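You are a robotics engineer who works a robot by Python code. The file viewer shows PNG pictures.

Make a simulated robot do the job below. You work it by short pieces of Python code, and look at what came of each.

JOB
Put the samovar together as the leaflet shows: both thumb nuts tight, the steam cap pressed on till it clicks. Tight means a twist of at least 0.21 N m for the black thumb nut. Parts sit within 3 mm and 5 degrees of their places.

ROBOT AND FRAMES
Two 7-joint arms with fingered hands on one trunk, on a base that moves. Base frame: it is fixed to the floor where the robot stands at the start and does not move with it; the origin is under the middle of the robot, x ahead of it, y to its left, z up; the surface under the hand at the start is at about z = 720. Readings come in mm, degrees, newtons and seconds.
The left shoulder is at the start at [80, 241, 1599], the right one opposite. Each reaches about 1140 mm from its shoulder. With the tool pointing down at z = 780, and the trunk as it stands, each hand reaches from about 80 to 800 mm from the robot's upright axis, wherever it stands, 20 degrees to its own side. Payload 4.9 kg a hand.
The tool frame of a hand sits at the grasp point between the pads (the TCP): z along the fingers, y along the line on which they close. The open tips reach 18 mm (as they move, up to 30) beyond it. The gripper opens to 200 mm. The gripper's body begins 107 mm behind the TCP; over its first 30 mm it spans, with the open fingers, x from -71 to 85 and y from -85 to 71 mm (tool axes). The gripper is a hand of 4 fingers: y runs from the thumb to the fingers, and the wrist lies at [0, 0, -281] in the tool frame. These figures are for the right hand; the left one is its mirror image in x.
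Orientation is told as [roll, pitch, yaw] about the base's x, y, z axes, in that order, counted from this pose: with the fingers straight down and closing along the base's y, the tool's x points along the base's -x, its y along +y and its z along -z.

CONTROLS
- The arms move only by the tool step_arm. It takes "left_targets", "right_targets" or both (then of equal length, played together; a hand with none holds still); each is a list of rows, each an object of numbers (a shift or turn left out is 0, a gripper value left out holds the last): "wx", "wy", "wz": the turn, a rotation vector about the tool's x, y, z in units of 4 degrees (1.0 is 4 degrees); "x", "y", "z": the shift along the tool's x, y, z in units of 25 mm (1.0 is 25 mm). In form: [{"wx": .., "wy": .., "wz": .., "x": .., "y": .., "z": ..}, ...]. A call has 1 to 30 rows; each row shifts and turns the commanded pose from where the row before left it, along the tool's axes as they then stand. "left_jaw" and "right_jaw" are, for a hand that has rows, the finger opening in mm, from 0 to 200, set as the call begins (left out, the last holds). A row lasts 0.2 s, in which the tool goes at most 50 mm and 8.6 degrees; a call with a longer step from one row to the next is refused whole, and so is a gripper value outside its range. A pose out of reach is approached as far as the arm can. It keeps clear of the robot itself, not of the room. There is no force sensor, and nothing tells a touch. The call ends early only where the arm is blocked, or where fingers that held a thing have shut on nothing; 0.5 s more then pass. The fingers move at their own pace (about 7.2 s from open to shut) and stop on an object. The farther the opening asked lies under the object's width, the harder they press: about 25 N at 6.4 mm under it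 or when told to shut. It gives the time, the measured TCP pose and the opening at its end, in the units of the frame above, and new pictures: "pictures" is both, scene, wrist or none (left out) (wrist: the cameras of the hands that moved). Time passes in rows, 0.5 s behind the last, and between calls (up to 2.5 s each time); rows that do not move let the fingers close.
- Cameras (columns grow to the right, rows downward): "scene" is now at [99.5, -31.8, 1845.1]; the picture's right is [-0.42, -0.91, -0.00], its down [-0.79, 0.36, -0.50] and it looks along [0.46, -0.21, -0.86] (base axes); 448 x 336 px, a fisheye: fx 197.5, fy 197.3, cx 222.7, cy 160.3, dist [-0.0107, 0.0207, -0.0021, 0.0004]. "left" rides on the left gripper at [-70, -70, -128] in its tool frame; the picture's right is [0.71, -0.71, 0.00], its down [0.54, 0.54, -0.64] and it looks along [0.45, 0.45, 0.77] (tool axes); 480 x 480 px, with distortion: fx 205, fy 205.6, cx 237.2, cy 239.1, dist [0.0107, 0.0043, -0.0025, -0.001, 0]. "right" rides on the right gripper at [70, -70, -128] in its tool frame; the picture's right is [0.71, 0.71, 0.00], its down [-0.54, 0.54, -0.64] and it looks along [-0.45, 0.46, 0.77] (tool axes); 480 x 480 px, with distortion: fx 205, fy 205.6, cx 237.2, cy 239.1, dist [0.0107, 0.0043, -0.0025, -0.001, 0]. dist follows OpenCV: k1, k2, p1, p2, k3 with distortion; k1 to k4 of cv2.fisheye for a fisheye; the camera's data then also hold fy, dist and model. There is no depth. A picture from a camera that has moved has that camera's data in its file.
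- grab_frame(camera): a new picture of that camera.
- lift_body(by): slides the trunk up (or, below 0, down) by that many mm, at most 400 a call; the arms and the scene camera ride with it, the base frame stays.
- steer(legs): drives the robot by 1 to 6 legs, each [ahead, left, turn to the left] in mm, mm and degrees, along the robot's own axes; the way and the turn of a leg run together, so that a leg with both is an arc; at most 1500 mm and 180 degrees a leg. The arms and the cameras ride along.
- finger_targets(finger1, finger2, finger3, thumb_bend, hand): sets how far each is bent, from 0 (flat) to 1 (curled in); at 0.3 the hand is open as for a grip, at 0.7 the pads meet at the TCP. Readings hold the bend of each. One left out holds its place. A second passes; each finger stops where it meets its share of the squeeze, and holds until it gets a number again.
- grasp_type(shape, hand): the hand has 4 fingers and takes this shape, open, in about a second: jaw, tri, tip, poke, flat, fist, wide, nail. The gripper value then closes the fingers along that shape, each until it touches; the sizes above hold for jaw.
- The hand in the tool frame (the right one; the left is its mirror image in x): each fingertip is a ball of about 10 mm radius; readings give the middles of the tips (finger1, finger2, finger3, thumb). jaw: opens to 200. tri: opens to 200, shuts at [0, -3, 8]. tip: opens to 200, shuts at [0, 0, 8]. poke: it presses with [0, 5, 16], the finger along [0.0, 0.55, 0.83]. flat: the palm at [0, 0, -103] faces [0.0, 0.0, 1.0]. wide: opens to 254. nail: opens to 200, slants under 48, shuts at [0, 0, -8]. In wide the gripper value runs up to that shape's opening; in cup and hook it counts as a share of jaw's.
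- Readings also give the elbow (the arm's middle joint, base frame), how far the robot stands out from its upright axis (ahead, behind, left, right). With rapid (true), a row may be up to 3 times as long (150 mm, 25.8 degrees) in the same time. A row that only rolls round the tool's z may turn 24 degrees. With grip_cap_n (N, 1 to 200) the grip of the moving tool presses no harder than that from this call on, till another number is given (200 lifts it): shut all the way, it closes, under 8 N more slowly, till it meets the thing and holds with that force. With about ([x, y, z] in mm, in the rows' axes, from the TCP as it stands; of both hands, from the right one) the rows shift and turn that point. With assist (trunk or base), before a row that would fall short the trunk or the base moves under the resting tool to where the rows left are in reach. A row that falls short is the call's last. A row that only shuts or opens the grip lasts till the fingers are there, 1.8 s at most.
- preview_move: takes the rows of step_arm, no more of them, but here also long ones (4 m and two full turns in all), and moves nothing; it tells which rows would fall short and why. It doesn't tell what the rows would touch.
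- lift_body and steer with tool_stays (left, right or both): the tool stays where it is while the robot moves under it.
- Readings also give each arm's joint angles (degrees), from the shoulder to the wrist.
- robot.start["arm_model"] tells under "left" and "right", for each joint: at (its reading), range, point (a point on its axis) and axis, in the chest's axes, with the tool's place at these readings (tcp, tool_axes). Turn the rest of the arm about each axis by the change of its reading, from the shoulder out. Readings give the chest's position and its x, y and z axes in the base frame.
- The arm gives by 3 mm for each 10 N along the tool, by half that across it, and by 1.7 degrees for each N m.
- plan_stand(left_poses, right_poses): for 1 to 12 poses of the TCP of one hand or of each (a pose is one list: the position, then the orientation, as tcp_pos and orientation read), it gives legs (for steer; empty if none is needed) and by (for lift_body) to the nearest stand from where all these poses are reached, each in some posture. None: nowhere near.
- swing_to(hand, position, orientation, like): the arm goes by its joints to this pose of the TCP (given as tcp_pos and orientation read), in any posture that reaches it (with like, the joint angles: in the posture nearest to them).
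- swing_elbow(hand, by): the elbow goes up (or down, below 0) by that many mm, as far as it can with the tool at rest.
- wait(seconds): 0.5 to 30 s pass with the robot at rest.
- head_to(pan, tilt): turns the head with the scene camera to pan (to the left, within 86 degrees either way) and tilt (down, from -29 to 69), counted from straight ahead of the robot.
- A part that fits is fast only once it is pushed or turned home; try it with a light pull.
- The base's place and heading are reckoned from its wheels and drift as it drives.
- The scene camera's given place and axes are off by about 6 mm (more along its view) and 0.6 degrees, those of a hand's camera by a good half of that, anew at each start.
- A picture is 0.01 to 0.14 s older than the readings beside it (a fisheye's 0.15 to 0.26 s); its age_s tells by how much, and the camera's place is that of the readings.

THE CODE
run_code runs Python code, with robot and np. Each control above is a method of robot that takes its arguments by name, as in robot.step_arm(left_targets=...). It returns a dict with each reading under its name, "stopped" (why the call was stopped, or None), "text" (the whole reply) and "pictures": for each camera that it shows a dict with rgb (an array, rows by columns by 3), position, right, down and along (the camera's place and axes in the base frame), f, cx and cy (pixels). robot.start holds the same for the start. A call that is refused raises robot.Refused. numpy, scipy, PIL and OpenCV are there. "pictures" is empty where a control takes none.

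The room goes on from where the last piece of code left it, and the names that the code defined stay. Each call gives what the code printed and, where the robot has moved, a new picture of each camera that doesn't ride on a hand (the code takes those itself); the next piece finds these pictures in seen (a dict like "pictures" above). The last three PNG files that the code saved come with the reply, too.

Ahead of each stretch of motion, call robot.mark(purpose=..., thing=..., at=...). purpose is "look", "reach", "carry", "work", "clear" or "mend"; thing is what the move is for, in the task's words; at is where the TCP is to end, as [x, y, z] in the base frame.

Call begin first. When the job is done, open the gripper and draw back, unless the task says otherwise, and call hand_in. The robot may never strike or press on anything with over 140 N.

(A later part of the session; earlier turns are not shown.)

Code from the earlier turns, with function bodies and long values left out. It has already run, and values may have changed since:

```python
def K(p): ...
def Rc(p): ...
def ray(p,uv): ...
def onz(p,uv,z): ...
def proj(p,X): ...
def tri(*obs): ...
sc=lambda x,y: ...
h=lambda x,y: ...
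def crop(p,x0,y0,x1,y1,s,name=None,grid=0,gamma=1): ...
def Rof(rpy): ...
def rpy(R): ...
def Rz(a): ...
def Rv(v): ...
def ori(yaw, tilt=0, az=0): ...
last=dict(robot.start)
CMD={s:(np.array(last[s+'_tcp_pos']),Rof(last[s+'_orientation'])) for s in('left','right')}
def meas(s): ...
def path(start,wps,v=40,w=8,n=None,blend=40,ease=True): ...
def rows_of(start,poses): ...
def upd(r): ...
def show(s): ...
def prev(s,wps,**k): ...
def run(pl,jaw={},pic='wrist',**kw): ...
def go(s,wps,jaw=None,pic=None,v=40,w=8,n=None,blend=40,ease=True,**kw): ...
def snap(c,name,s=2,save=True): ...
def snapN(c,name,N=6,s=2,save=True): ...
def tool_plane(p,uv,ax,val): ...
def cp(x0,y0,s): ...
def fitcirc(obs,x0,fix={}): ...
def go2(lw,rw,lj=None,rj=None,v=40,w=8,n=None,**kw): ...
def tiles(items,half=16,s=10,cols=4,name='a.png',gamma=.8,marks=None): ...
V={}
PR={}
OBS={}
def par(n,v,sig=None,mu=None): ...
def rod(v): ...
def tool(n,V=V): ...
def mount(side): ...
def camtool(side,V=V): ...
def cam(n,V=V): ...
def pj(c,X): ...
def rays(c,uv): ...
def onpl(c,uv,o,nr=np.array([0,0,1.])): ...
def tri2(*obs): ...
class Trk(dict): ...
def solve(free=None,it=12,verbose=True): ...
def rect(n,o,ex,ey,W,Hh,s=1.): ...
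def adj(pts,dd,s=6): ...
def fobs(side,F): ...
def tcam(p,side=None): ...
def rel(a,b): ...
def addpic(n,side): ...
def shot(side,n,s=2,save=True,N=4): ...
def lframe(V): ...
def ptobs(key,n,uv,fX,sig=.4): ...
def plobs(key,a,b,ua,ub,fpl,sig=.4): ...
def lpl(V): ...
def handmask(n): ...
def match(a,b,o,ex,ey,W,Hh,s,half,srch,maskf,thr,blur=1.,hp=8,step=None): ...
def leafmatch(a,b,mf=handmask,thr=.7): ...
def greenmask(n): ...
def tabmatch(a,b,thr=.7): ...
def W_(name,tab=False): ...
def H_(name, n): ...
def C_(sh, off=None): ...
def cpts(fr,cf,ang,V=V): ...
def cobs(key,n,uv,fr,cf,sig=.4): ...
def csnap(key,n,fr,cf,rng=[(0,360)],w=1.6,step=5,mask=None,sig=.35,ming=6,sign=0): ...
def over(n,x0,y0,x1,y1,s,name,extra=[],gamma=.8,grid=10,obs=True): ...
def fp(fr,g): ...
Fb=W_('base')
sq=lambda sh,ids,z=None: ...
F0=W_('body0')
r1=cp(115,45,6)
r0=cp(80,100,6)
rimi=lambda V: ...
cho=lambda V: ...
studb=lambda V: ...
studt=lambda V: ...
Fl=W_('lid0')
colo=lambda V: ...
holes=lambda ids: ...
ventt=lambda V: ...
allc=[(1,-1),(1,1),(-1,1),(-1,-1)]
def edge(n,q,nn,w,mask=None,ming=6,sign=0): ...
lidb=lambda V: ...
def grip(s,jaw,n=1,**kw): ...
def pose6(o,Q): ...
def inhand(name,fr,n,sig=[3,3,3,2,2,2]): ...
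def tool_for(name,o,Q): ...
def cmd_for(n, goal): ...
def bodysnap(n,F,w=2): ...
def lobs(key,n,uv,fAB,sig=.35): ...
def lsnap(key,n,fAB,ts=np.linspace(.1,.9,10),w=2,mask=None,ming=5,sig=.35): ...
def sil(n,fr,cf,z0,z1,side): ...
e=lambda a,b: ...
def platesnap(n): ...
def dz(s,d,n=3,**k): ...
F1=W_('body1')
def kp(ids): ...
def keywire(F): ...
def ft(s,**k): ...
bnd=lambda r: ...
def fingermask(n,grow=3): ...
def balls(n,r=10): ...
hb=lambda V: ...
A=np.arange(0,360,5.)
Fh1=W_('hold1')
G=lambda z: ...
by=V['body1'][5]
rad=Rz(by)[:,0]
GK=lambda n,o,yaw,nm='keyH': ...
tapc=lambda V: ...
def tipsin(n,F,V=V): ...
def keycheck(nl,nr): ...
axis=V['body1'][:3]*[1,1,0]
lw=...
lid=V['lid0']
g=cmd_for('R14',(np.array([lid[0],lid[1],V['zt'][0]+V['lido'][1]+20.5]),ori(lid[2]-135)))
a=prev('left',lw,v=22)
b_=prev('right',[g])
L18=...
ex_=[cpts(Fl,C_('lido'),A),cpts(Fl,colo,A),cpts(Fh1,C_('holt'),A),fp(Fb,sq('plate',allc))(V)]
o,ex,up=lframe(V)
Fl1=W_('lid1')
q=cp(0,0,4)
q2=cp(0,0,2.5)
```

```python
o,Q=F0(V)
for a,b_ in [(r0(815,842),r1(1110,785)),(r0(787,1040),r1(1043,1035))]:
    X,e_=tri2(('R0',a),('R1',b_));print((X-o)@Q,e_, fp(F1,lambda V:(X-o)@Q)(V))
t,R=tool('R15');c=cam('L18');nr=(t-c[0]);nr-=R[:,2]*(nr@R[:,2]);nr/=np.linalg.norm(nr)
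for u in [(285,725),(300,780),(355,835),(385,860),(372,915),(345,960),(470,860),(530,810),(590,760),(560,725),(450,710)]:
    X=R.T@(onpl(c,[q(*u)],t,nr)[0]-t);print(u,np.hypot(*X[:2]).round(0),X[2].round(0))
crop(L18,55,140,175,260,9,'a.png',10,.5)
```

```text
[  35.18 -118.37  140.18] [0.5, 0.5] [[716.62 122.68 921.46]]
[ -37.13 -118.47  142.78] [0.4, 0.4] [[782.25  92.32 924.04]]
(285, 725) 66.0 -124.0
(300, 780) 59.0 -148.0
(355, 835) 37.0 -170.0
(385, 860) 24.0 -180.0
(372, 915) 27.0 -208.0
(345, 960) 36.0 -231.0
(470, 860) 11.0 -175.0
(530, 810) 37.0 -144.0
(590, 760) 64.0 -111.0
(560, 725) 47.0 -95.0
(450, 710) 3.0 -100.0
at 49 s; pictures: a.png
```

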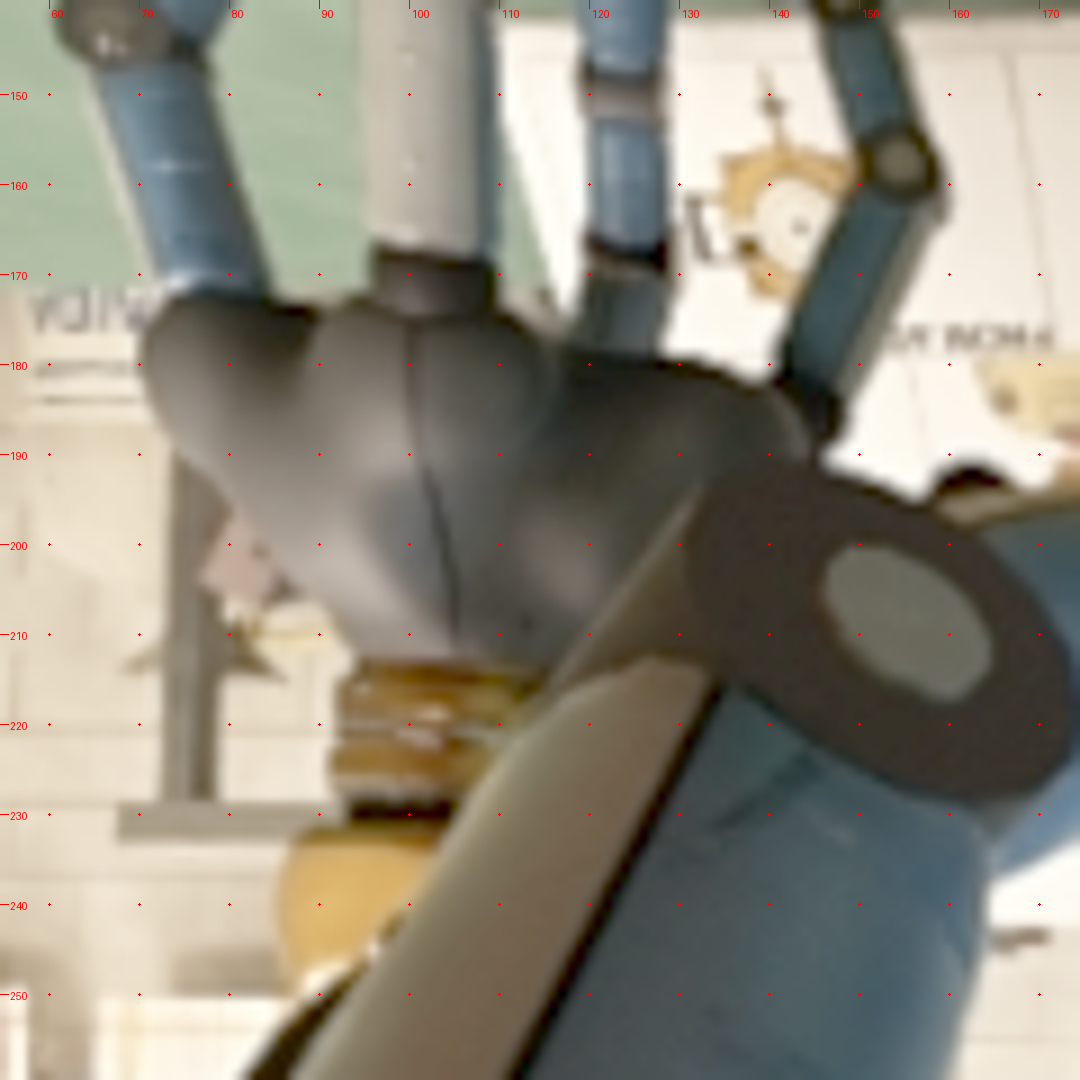

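```python
robot.mark(purpose='mend',thing='lid',at=[672,-196,744])
lid=V['lid1'];zg=V['zt'][0]+V['lido'][1]+20.5
g1=cmd_for('R14',(np.array([lid[0],lid[1]-3,775]),ori(lid[2]-135,7,82)))
pr=path(CMD['right'],[(CMD['right'][0]+[2,1,38],None),g1],16,8,8,6)
run({'right':pr,'left':[CMD['left']]*8},{'left':95},None)
R16=shot('right','R16');L19=shot('left','L19');n='R16'
def lidlook(n,F,w0=4):
    for w in(w0,1.5): csnap('lido',n,F,'lido',mask=fingermask(n),w=w,sign=-1);csnap('coli',n,F,'coli',[(-80,80)],w=w,mask=fingermask(n));solve(['d_'+n],verbose=w<2)
    print(tipsin(n,F),V['d_'+n])
lidlook(n,Fl1)
```

```text
right t 51.3 pos [ 672.6 -203.5  775.2] ori [4.0, -5.8, 44.1] err [-0.7 -2.9  4. ] [ 0.2  -0.25 -0.1 ] w 71.1 stop None
   q [-22.2, 22.8, 36.7, 56.1, -6.7, -74.9, -144.8] tips [[46.3, 0.3, 8.5], [0.2, 46.1, 8.0], [-46.1, 0.0, 8.3], [0.3, -45.2, 7.6]] chest [3.9, 0.3, 1598.2]
left t 51.3 pos [527.   79.9 988.8] ori [37.8, 30.9, -149.2] err [ 0.7 -0.7 -1.2] [-0.59 -0.07 -0.23] w 95.9 stop None
   q [4.3, -25.5, -12.5, 121.0, 12.4, -51.6, -68.8] tips [[-56.5, 0.7, 8.3], [0.5, 57.1, 8.0], [57.4, -0.4, 7.8], [0.5, -56.5, 8.0]] chest [3.9, 0.3, 1598.2]
{'lido@R16': 0.23, 'coli@R16': 0.37}
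[[ 30.98  36.48  43.17]
 [ 30.71 -27.97  51.49]
 [-34.61 -27.9   52.7 ]
 [-33.68  36.48  45.58]] [ 1.34  1.68 -0.48 -0.   -0.02 -0.  ]
at 51 s; pictures: scene, R16.png, L19.png
```

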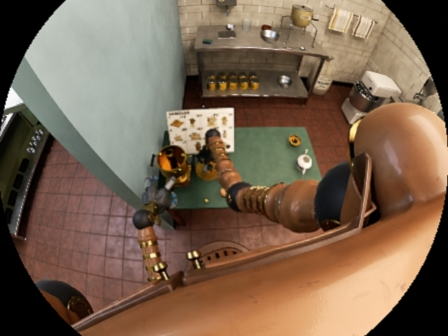

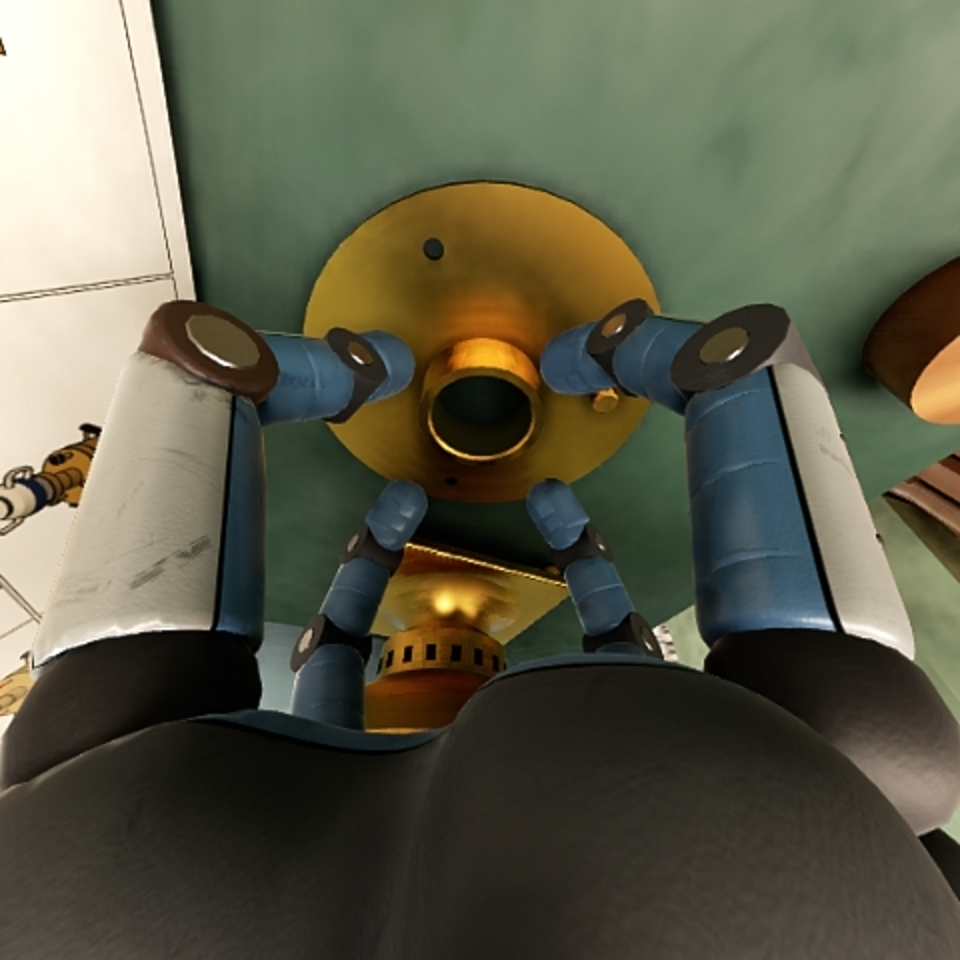

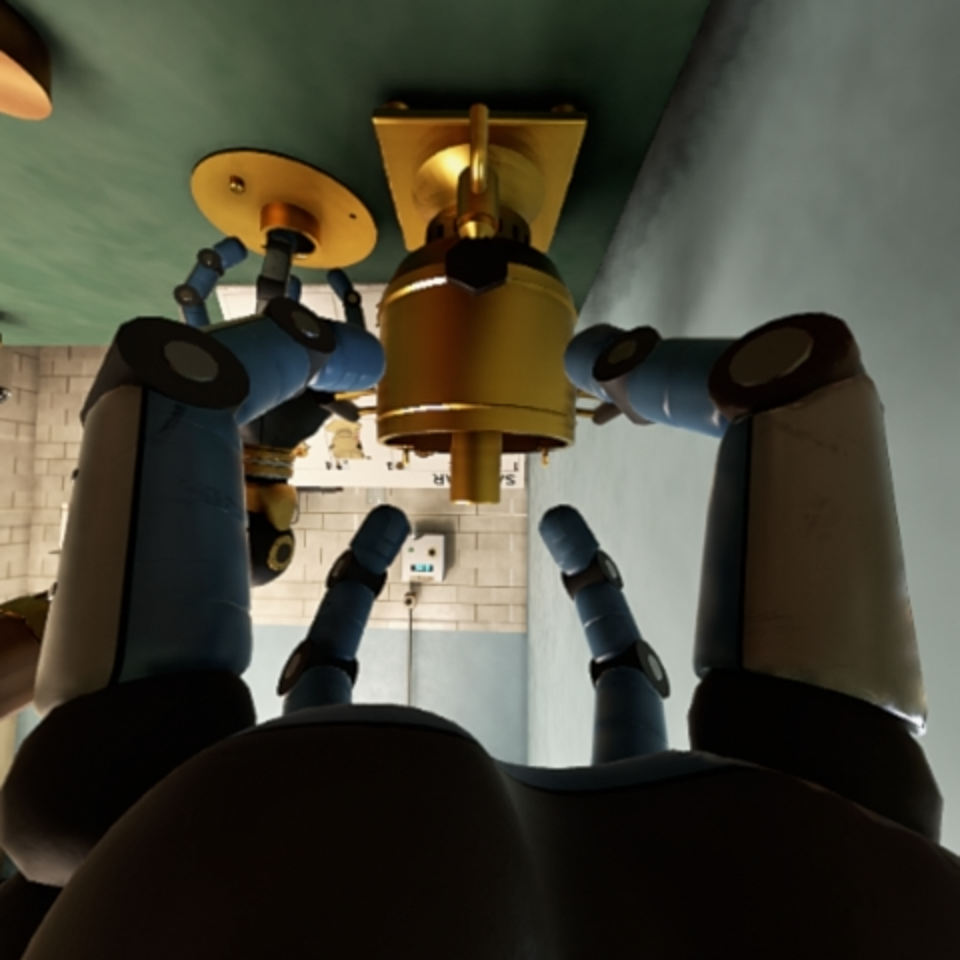

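```python
robot.mark(purpose='reach',thing='lid',at=[672,-196,744])
g=cmd_for('R16',(np.array([lid[0],lid[1]-.5,zg+.5]),ori(lid[2]-135)))
go('right',[g],n=4)
R17=shot('right','R17');lidlook('R17',Fl1)
```

```text
right t 52.5 pos [ 671.4 -197.7  745.1] ori [0.2, 0.2, 44.2] err [ 0.  -1.8  4.6] [ 0.19  0.01 -0.34] w 71.1 stop None
   q [-21.2, 25.9, 33.6, 46.4, -15.0, -69.2, -138.5] tips [[46.3, 0.3, 8.5], [0.2, 46.1, 8.0], [-46.1, 0.0, 8.3], [0.3, -45.2, 7.6]] chest [4.1, 0.5, 1598.2]
{'lido@R17': 0.21, 'coli@R17': 0.61}
[[ 33.03  32.25  16.6 ]
 [ 32.63 -32.74  17.13]
 [-32.71 -32.69  16.53]
 [-31.67  32.08  17.2 ]] [ 0.72  1.68 -1.25  0.04  0.02  0.  ]
at 52 s; pictures: scene, R17.png
```

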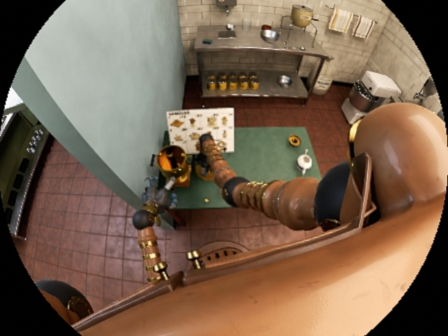

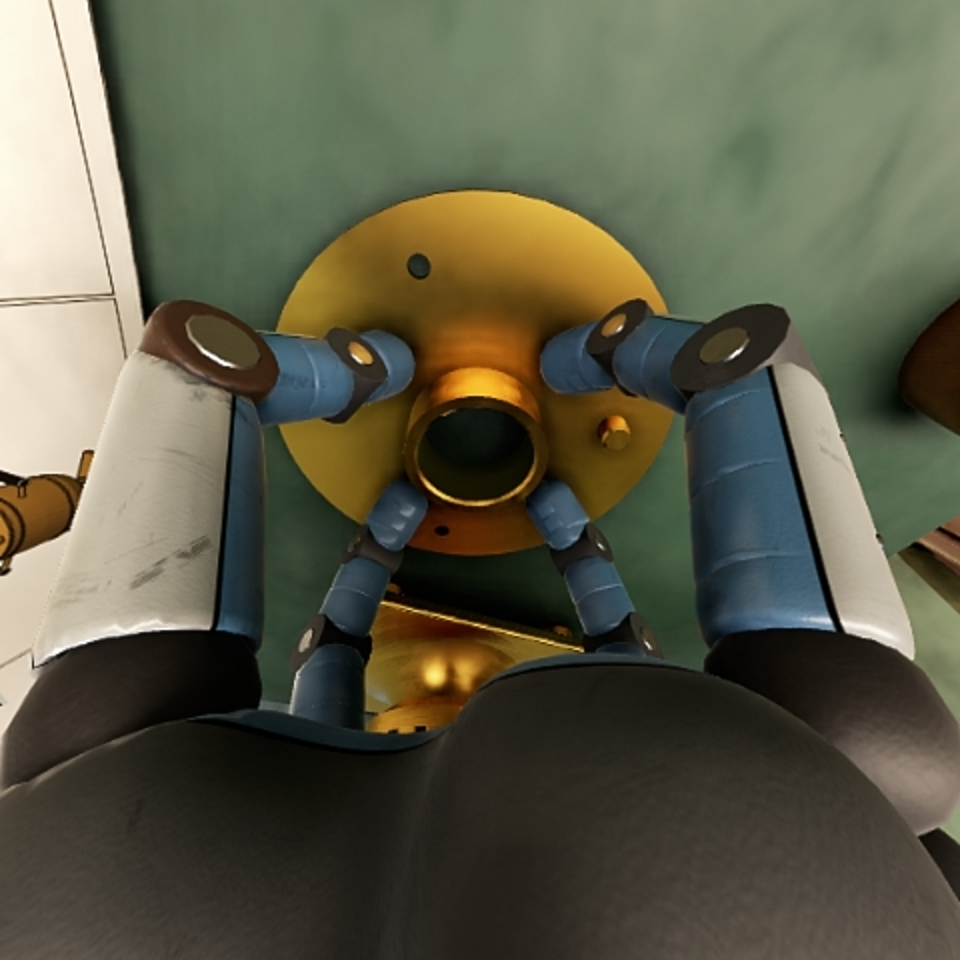

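```python
grip('right',0,1,grip_cap_n=25)
R18=shot('right','R18');n='R18'
par('hr',[3.3],[1])
hc=lambda s:(lambda V:(np.array([V['hole'][0],s*V['hole'][1],V['lido'][1]]),V['hr'][0]))
def lidsnap(n,F,w):
    m=fingermask(n);csnap('lido',n,F,'lido',mask=m,w=w);csnap('coli',n,F,'coli',[(-70,70)],w=w,mask=m,sign=1)
    csnap('h1',n,F,hc(1),[(-110,110)],step=20,w=min(w,3),sign=1);csnap('h2',n,F,hc(-1),step=30,w=min(w,2),sign=1)
for m_ in('R16','R17'): lidsnap(m_,Fl1,2)
solve(['lid1','hr','d_R16','d_R17','d_L18','hole'])
inhand('lidH',Fl1,'R17')
for w in(4,2,1.5): lidsnap(n,H_('lidH',n),w);solve(['lidH'],verbose=w<2)
print(PR['lidH'][0]);print(tipsin(n,H_('lidH',n)))
tan=Rz(by)[:,1];zr=V['body1'][2]+V['rimo'][1];print(tan,zr)
GL=lambda n,o,yaw=None,nm='lidH':cmd_for(n,tool_for(nm,o,Rz(by if yaw is None else yaw)))
c0_=CMD['right'][0]
rw=[(c0_+[0,0,16],None),(c0_+tan*62+[0,0,45],None),GL('R17',axis+tan*250-rad*50+[0,0,945],168),GL('R17',axis+tan*150-rad*30+[0,0,1030],160),GL('R17',axis+[0,0,1028]),GL('R17',axis+[0,0,1016])]
prev('right',rw,v=30,blend=20)
```

```text
right t 54.9 pos [ 671.1 -196.8  744.2] ori [0.2, 0.1, 44.3] err [-0.3 -0.9  3.7] [ 0.26 -0.07 -0.24] w 50.5 stop None
   q [-21.3, 25.8, 33.6, 46.5, -14.9, -69.2, -138.5] tips [[33.3, 0.5, 7.0], [1.1, 34.6, 8.5], [-36.5, -0.2, 7.4], [0.0, -33.9, 7.7]] chest [4.2, 0.4, 1598.2]
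hole [-18.14  63.17] +- [0.1  0.09]
lid1 [ 671.96 -196.41  179.53] +- [0.17 0.17 0.09]
hr [3.92] +- [0.06]
{'hole@L2': 0.2, 'hole@R0': 0.18, 'hole@R1': 0.06, 'hole@L3': 0.06, 'lido@L18': 0.31, 'lido@R15': 0.3, 'hole@L18': 0.18, 'hole@R15': 0.87, 'pl@L18': 0.2, 'pr@L18': 0.34, 'pf@L18': 0.28, 'lido@R16': 0.2, 'coli@R16': 0.24, 'lido@R17': 0.18, 'coli@R17': 0.54, 'h1@R16': 0.1, 'h2@R16': 0.21, 'h1@R17': 0.07, 'h2@R17': 0.11}
lidH [ -0.3   -0.47 -24.03  -0.37   0.16 136.  ] +- [0.08 0.07 0.17 0.18 0.16 0.09]
{'lido@R18': 0.15, 'coli@R18': 0.5, 'h1@R18': 0.08, 'h2@R18': 0.13}
[ -0.1   -0.23 -24.9   -0.21  -0.17 135.3 ]
[[ 24.37  22.34  16.95]
 [ 24.89 -24.57  15.76]
 [-26.33 -25.65  16.74]
 [-23.48  23.95  16.12]]
[-0.42 -0.91  0.  ] 956.5250114233551
20 every row is in reach
right fingertips at the last pose, as now bent (base frame): [[666.0, -10.0, 1032.0], [684.0, 34.0, 1032.0], [731.0, 13.0, 1032.0], [708.0, -31.0, 1031.0]]
at 55 s; pictures: scene, R18.png
```

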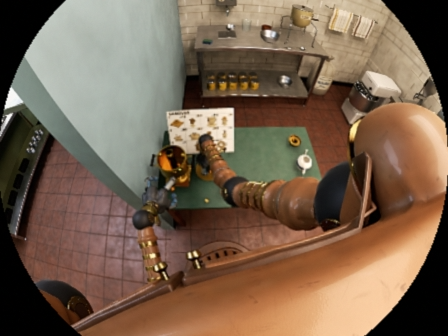

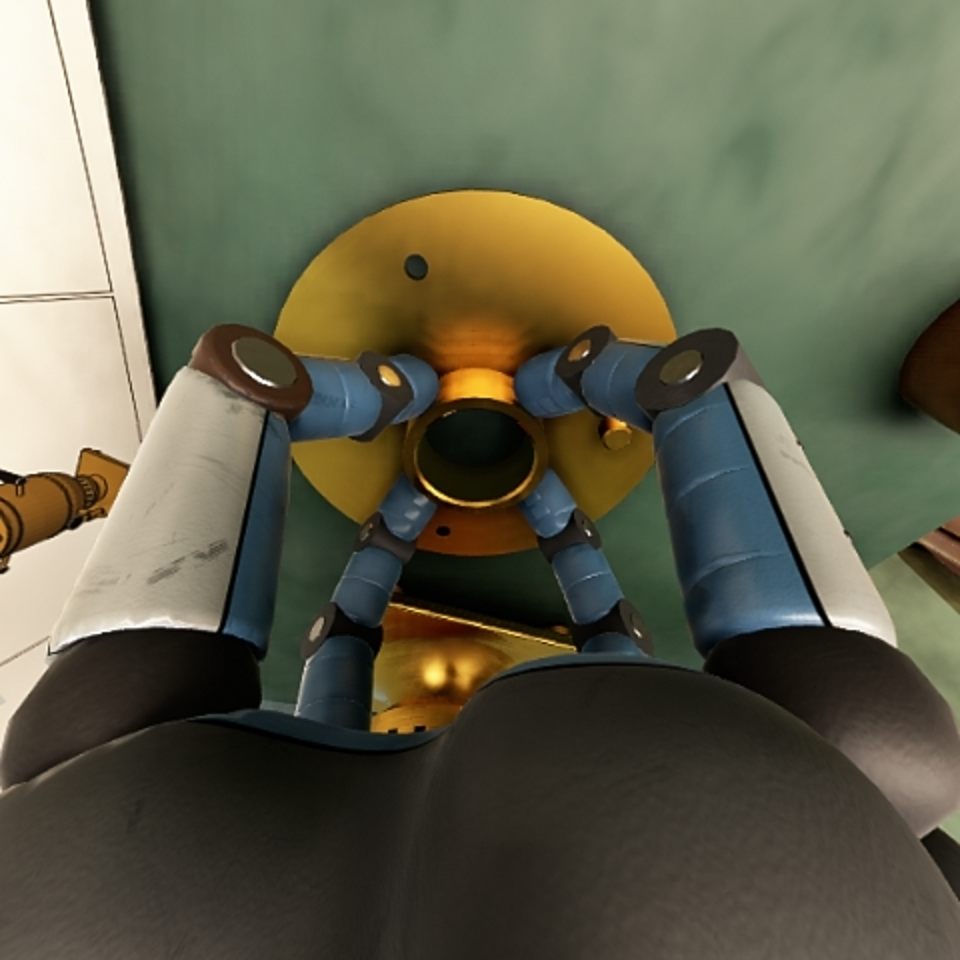

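```python
robot.mark(purpose='carry',thing='lid over the chimney onto the studs',at=[698,1,981])
go('right',rw,v=30,blend=20)
R19=shot('right','R19');L20=shot('left','L20',save=False);n='R19'
def leftfix(n):
    for w in(3,1.5):
        lsnap('pl',n,e((-1,1),(1,1)),w=w);lsnap('pr',n,e((-1,-1),(1,-1)),w=w);lsnap('pf',n,e((-1,-1),(-1,1)),[.05,.15,.25,.35,.65,.75,.85,.95],w=1.5)
        for sd in(1,-1): lsnap('wall%d'%sd,n,sil(n,F1,'wall',80,170,sd),w=w,mask=fingermask(n))
        solve(['d_'+n],verbose=False)
leftfix('L19');leftfix('L20')
for m_ in('L19','L20'):
    for sd in(1,-1): lsnap('chs%d'%sd,m_,sil(m_,F1,cho,195,220,sd))
par('lidH2',V['lidH'],[3,3,3,2,2,2]);FL=H_('lidH2',n)
for w in(4,2,1.5): lidsnap(n,FL,w);solve(['lidH2'],verbose=w<2)
print(pose6(*FL(V)),V['body1'])
over('L20',170,190,310,290,9,'a.png',[cpts(FL,C_('lido'),A),cpts(FL,colo,A),fp(F1,studt)(V),cpts(F1,cho,A)],gamma=.6)
over('R19',190,175,290,275,9,'b.png',[cpts(F1,cho,A),cpts(F1,C_('chi'),A)],gamma=.6)
```

```text
right t 60.0 pos [ 697.8    1.1 1039.5] ori [0.2, -0.2, 19.6] err [ 0.7 -1.4  3.1] [ 0.07 -0.1   0.2 ] w 50.6 stop None
   q [-41.9, 32.1, 31.6, 79.7, -16.6, -106.7, -100.3] tips [[33.3, 0.5, 7.0], [0.0, 35.3, 7.2], [-36.5, -0.2, 7.4], [0.4, -33.2, 9.6]] chest [5.1, 1.2, 1598.7]
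lidH2 [  0.07  -0.4  -23.68  -0.5    0.69 134.9 ] +- [0.09 0.08 0.18 0.17 0.15 0.09]
{'lido@R19': 0.4, 'coli@R19': 0.42, 'h1@R19': 0.41, 'h2@R19': 0.1}
[ 697.4     1.15 1016.77   -0.36    0.32  154.54] [698.66   0.58 781.22   0.03   0.01 155.09]
at 60 s; pictures: scene, R19.png, a.png, b.png
```

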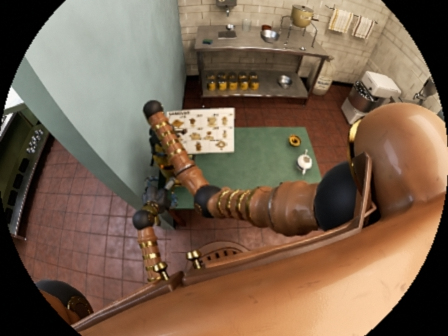

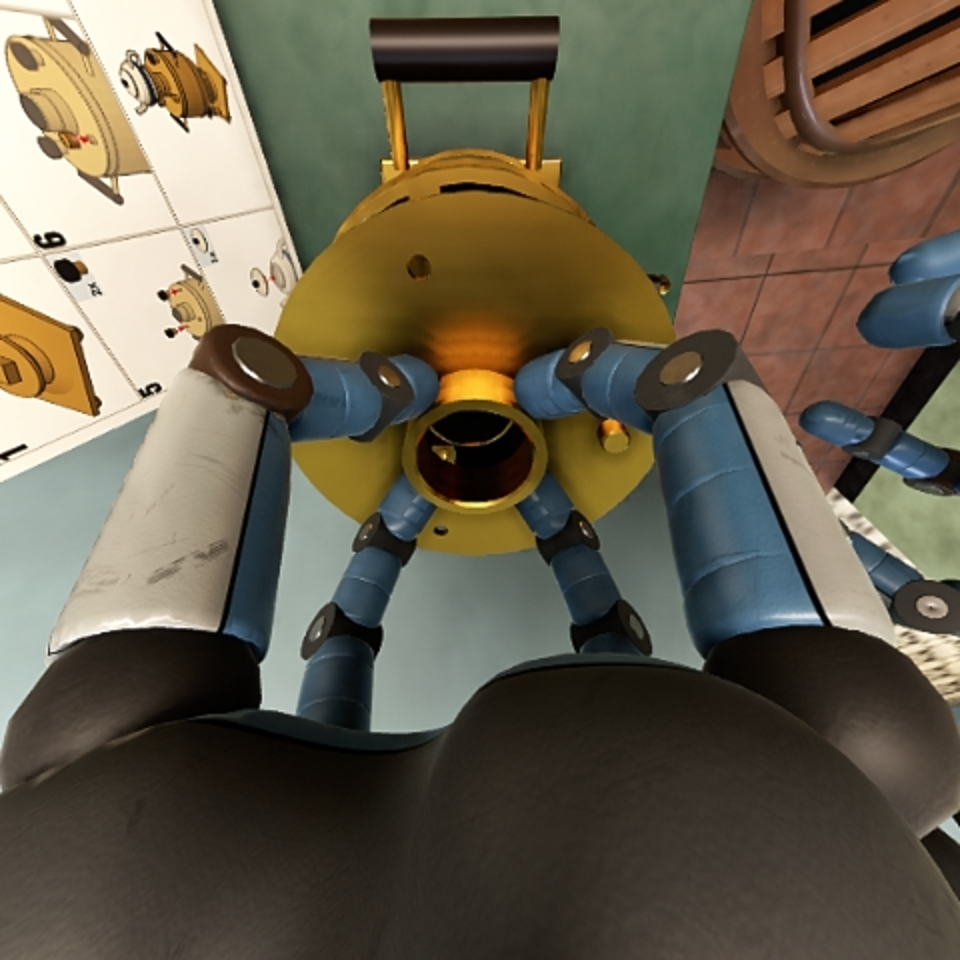

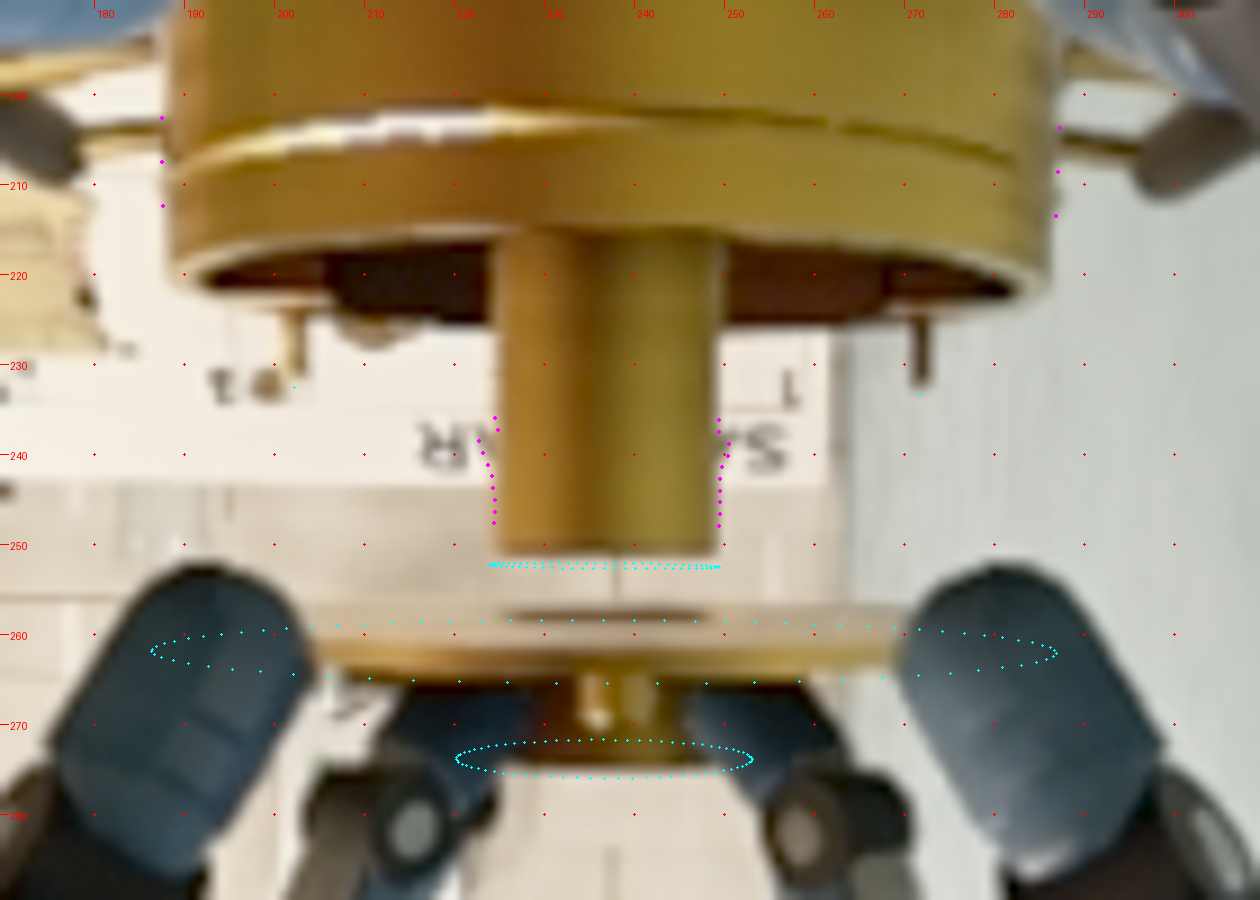

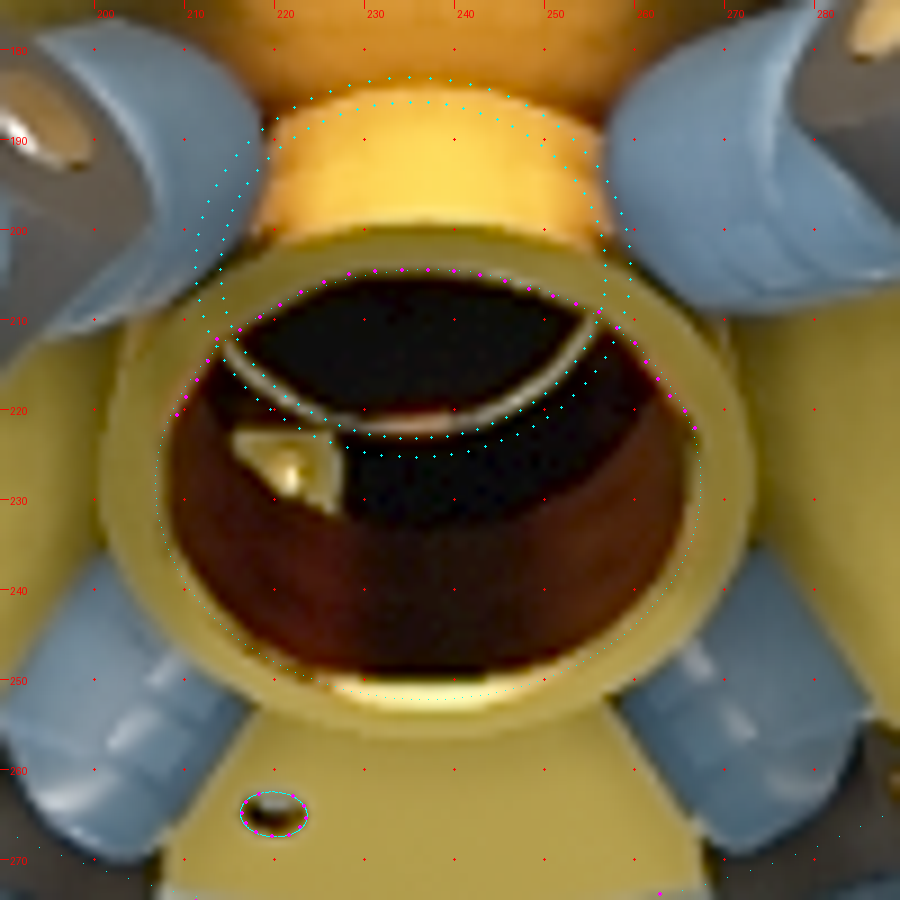

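```python
n='R19';q=cp(190,175,9);q2=cp(170,190,9)
csnap('coli',n,FL,'coli',[(-160,160)],w=2.5,sign=1);csnap('colo',n,FL,colo,[(-40,40),(80,280)],w=2.5,ming=4)
cobs('chi',n,[q(*u) for u in [(240,345),(300,393),(410,413),(520,385),(580,325)]],F1,'chi')
ptobs('studt',n,[q(292,487)],fp(F1,lambda V:studt(V)[1]),.8)
print(leafmatch('L1',n,fingermask))
lobs('chtop','L20',[q2(540,553),q2(600,554),q2(680,555)],fp(F1,lambda V:[[20,-10,V['chi'][1]],[20,10,V['chi'][1]]]),.4)
ptobs('lidhole','L20',[q2(606,615)],fp(FL,lambda V:[0,0,0]),.4);ptobs('studt','L20',[q2(295,378),q2(921,388)],fp(F1,studt),.5)
solve(['lidH2','d_R19','d_L20','coli','colo'],verbose=False)
csnap('chi',n,F1,'chi',[(115,245)],sign=1,w=2)
solve(verbose=['he_left','he_right','zt','base','body1','lidH2','chi','cho','coli','colo','lido','rimo','stud','hole','d_R19','d_L20'],it=5)
print(pose6(*FL(V)))
bar=lambda V:[[x,118.4+y,141] for y in(-7.5,7.5) for x in range(-36,37,4)]
over('R19',165,0,305,150,7,'a.png',[fp(F1,bar)(V),fp(Fb,sq('plate',allc))(V),cpts(F1,C_('rimo'),A),cpts(F1,rimi,A)],gamma=.6)
over('R19',190,175,290,275,9,'b.png',[fp(F1,studt)(V)],gamma=.6)
```

```text
22
he_left [ 0.11 -3.78  0.65 -0.21 -0.07 -0.06] +- [0.22 0.38 0.38 0.05 0.05 0.03]
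he_right [-0.53  1.89  1.73 -0.12 -0.01  0.26] +- [0.23 0.39 0.4  0.04 0.04 0.04]
zt [718.97] +- [0.45]
base [699.75   0.35 -25.43] +- [0.24 0.21 0.08]
rimo [ 82.76 174.22] +- [0.18 0.4 ]
chi [ 19.43 224.31] +- [0.06 0.37]
cho [ 21.92 220.  ] +- [  0.12 100.  ]
stud [-17.61  62.81 189.87] +- [0.34 0.24 0.5 ]
lido [82.91  4.6 ] +- [0.08 0.28]
coli [23.25 25.76] +- [0.06 0.28]
colo [27.88 28.  ] +- [  0.09 100.  ]
hole [-18.1   63.03] +- [0.08 0.09]
body1 [699.7   -0.35 781.5   -0.03   0.03 154.82] +- [0.37 0.4  0.49 0.11 0.09 0.13]
d_R19 [ 0.04  0.35  0.47 -0.02 -0.01  0.02] +- [0.34 0.34 0.38 0.06 0.06 0.06]
d_L20 [ 0.29  1.23  0.33  0.08 -0.03  0.04] +- [0.4  0.34 0.38 0.06 0.07 0.07]
lidH2 [  0.63  -0.16 -23.64  -0.48   0.78 134.73] +- [0.17 0.18 0.51 0.18 0.16 0.1 ]
{'chs-1@L19': 0.48, 'chs1@L20': 0.66, 'chs-1@L20': 0.39, 'lido@R19': 0.39, 'coli@R19': 0.74, 'h1@R19': 0.36, 'h2@R19': 0.11, 'colo@R19': 0.43, 'chi@R19': 0.31, 'studt@R19': 3.98, 'leafL1R19': 0.19, 'chtop@L20': 0.37, 'lidhole@L20': 0.39, 'studt@L20': 0.19}
[ 697.89    1.9  1017.28   -0.4     0.4   154.39]
at 60 s; pictures: a.png, b.png
```

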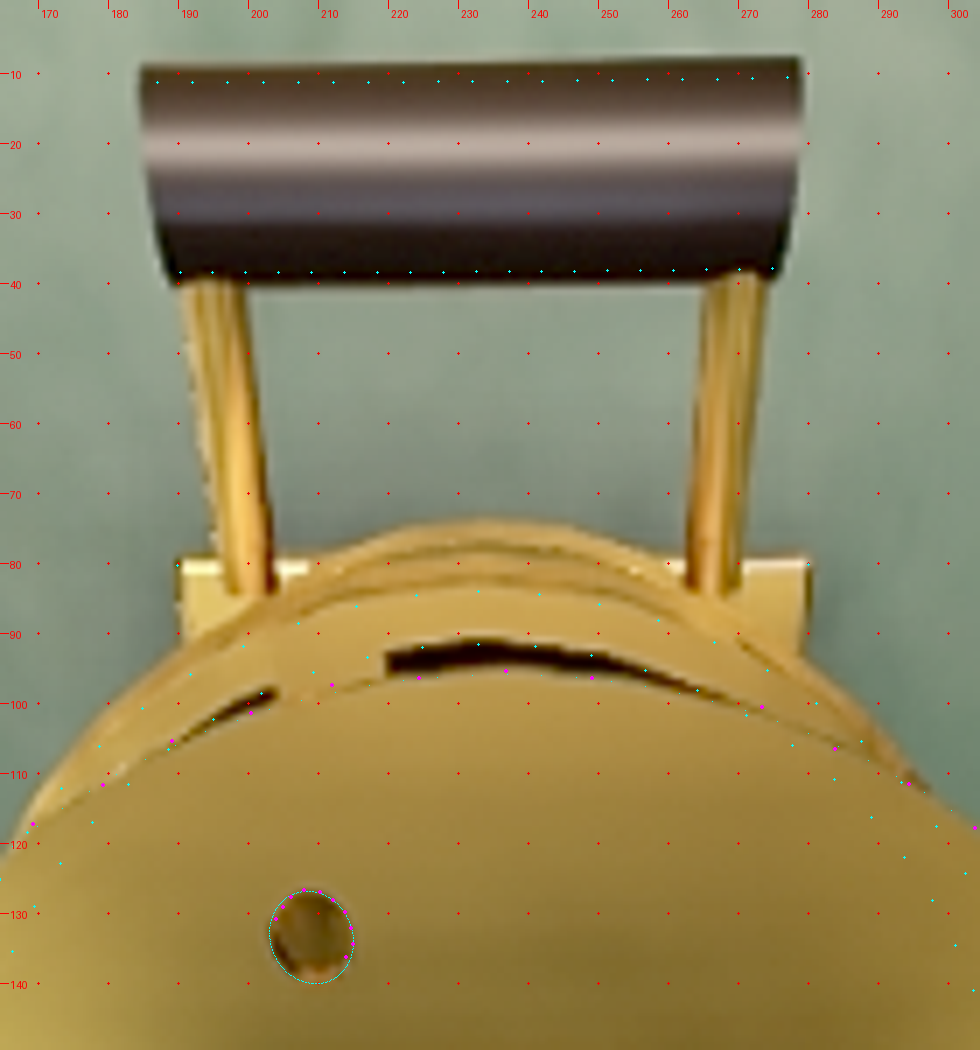

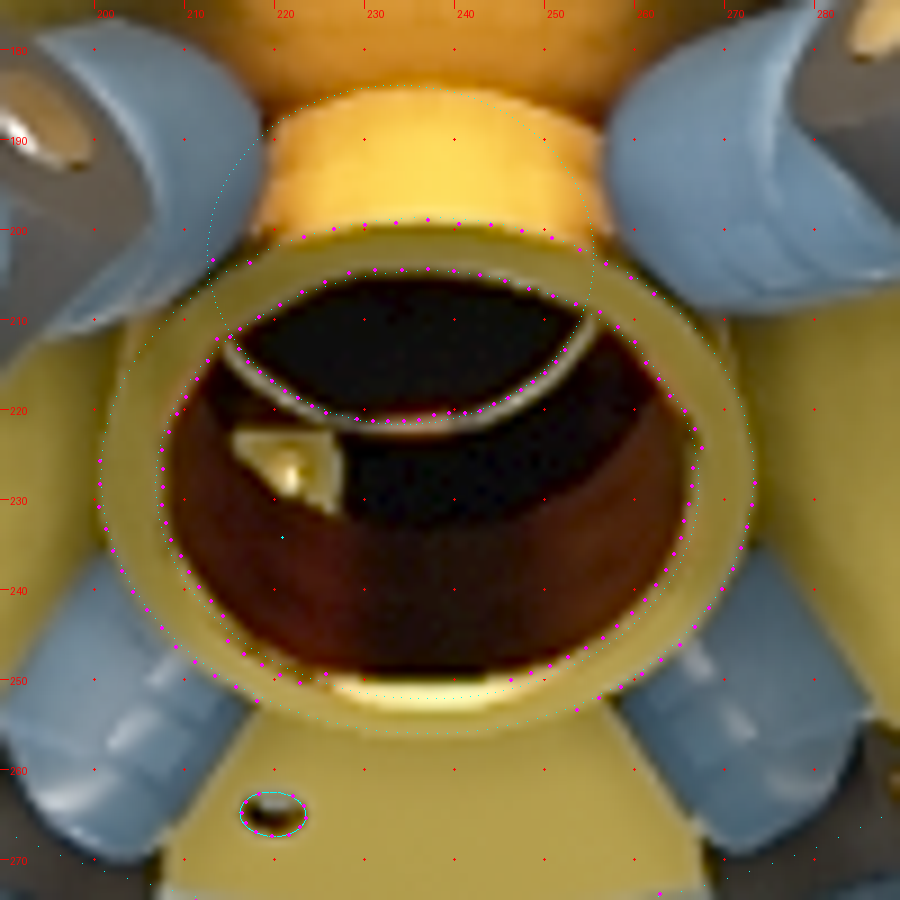

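```python
OBS.pop('studt@R19');ptobs('studb','R19',[q(295,462)],fp(F1,lambda V:studb(V)[1]),1)
csnap('coli','R19',FL,'coli',[(-80,80)],w=1.5,sign=1)
solve(verbose=['he_left','he_right','zt','base','body1','lidH2','chi','rimo','d_R19','d_L20'],it=5)
print(pose6(*FL(V)));axis=V['body1'][:3]*[1,1,0];by=V['body1'][5];zr=V['body1'][2]+V['rimo'][1]
print('off',(FL(V)[0]-axis)@Rz(by),zr)
go('right',[GL('R19',axis+[0,0,1011],None,'lidH2'),GL('R19',axis+[0,0,998],None,'lidH2')],n=6,v=3,w=.5,blend=0,ease=False)
def lidcheck(nr,nl,nm):
    shot('right',nr,save=False);shot('left',nl,save=False);leftfix(nl)
    par(nm,V['lidH2'],[3,3,3,2,2,2]);F=H_(nm,nr)
    for w in(3,1.5): lidsnap(nr,F,w);csnap('colo',nr,F,colo,[(-40,40),(80,280)],w=w,ming=4);solve([nm],verbose=False)
    print(leafmatch('L1',nr,fingermask));solve(['d_'+nr],verbose=False)
    print(V[nm],V['d_'+nr]);print(pose6(*F(V)),'off',(F(V)[0]-axis)@Rz(by))
    over(nl,170,190,310,290,8,'a.png',[cpts(F,C_('lido'),A),cpts(F,colo,A),fp(F1,studt)(V),cpts(F1,cho,A)],gamma=.6)
    over(nr,160,0,320,285,5,'b.png',[cpts(F1,cho,A),fp(F1,bar)(V),fp(F1,studt)(V)],gamma=.6)
lidcheck('R20','L21','lidH3')
```

```text
he_left [ 0.12 -3.76  0.67 -0.21 -0.07 -0.07] +- [0.22 0.38 0.38 0.05 0.05 0.03]
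he_right [-0.52  1.9   1.76 -0.12 -0.01  0.26] +- [0.24 0.39 0.4  0.04 0.04 0.04]
zt [719.] +- [0.45]
base [699.76   0.34 -25.43] +- [0.24 0.21 0.08]
rimo [ 82.77 174.19] +- [0.18 0.4 ]
chi [ 19.43 224.28] +- [0.06 0.37]
body1 [699.72  -0.34 781.53  -0.02   0.03 154.82] +- [0.37 0.4  0.49 0.11 0.09 0.13]
d_R19 [ 0.04  0.33  0.43 -0.03 -0.01  0.02] +- [0.34 0.34 0.38 0.06 0.06 0.06]
d_L20 [ 0.28  1.23  0.34  0.08 -0.04  0.04] +- [0.4  0.34 0.38 0.06 0.07 0.07]
lidH2 [  0.59  -0.14 -23.57  -0.5    0.76 134.74] +- [0.18 0.18 0.51 0.17 0.15 0.1 ]
{'chs-1@L19': 0.48, 'chs1@L20': 0.66, 'chs-1@L20': 0.39, 'lido@R19': 0.38, 'coli@R19': 0.46, 'h1@R19': 0.36, 'h2@R19': 0.1, 'colo@R19': 0.38, 'chi@R19': 0.31, 'leafL1R19': 0.19, 'chtop@L20': 0.36, 'lidhole@L20': 0.38, 'studt@L20': 0.18, 'studb@R19': 0.73}
[ 697.85    1.89 1017.32   -0.41    0.37  154.4 ]
off [   2.65   -1.22 1017.32] 955.7200871212078
right t 62.4 pos [ 698.8   -0.4 1020.5] ori [0.6, -0.5, 19.6] err [ 0.  -0.5  3.4] [ 0.13  0.12 -0.23] w 50.6 stop None
   q [-42.3, 31.8, 33.2, 77.9, -16.7, -104.0, -100.7] tips [[33.3, 0.5, 7.0], [0.0, 35.3, 7.2], [-36.2, 1.5, 7.5], [0.4, -33.2, 9.6]] chest [5.1, 1.1, 1598.3]
17
[  0.56  -0.08 -23.7   -0.38   0.64 134.9 ] [ 0.09 -0.19  0.3  -0.07 -0.03  0.03]
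[699.58  -0.04 997.26   0.11   0.14 154.55] off [  0.25  -0.21 997.26]
at 62 s; pictures: scene, a.png, b.png
```

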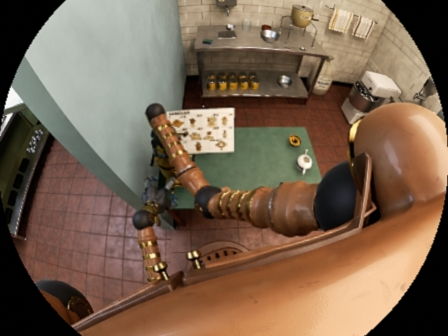

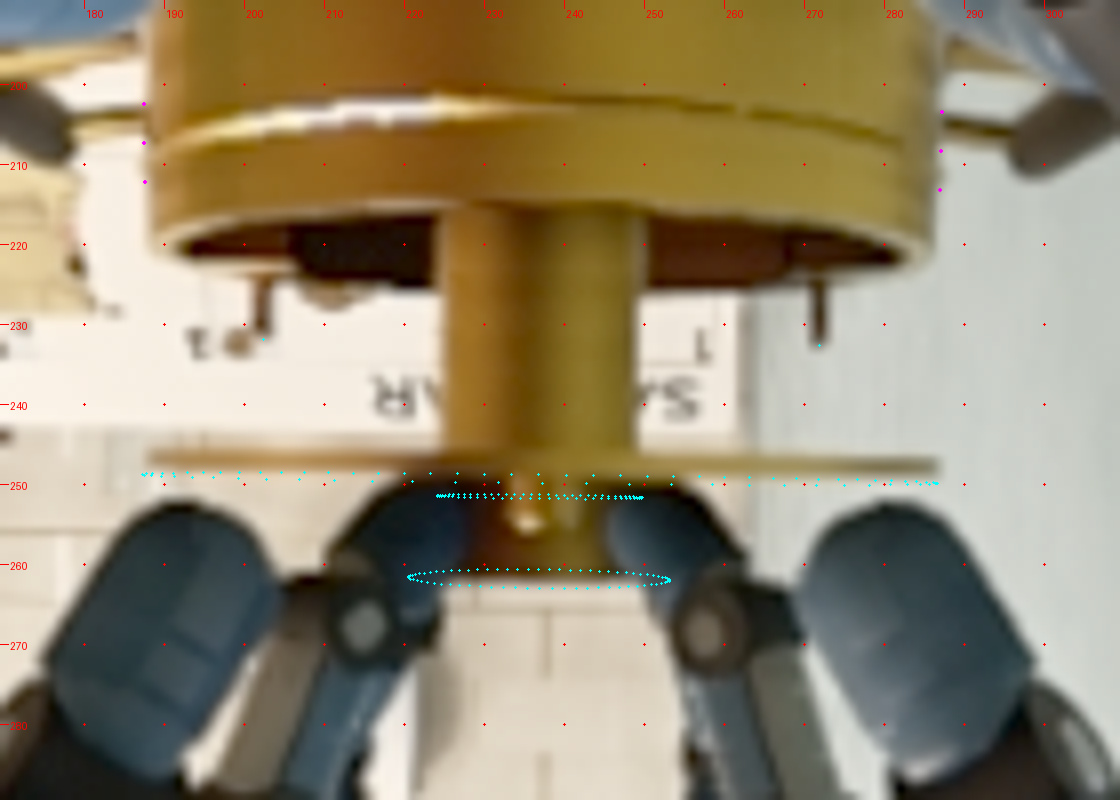

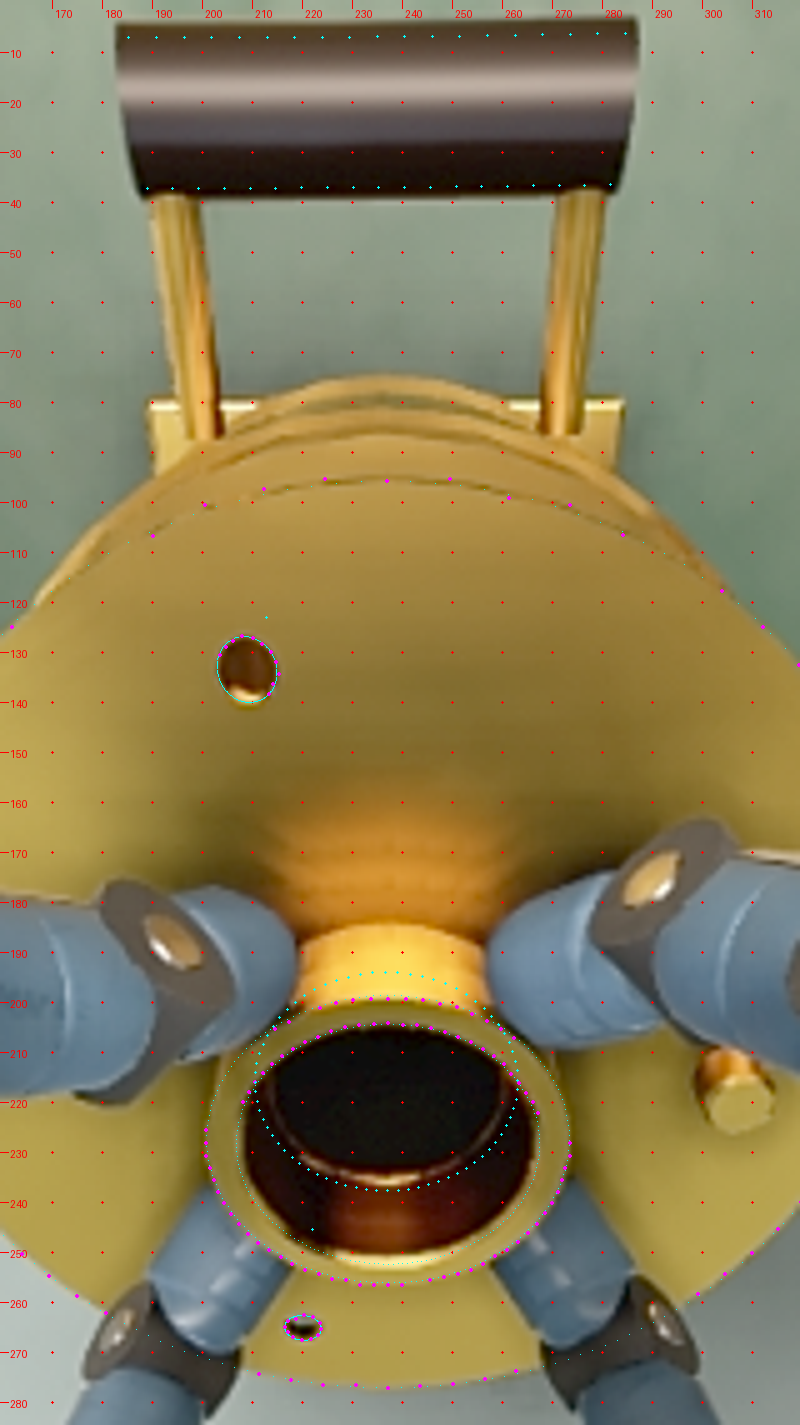

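```python
go('right',[GL('R20',axis+[0,0,973.5],None,'lidH3')],n=4)
lidcheck('R21','L22','lidH4')
over('R21',195,118,225,148,25,'c.png',[fp(F1,studt)(V)],gamma=.6,grid=5)
```

```text
right t 63.7 pos [699.2  -3.4 996.6] ori [0.1, -0.7, 20.1] err [ 0.3 -3.2  3.3] [-0.15 -0.1  -0.01] w 50.6 stop None
   q [-41.9, 30.9, 32.9, 75.7, -16.3, -101.1, -100.6] tips [[33.3, 0.5, 7.0], [0.0, 35.3, 7.2], [-36.2, 1.5, 7.5], [0.4, -33.2, 9.6]] chest [5.0, 1.3, 1598.3]
15
[  0.53  -0.1  -23.78  -0.43   0.59 134.85] [-0.14  0.69  0.23  0.   -0.    0.06]
[699.9   -1.36 973.37  -0.24  -0.3  155.02] off [ -0.6    0.85 973.37]
at 64 s; pictures: scene, a.png, b.png, c.png
```

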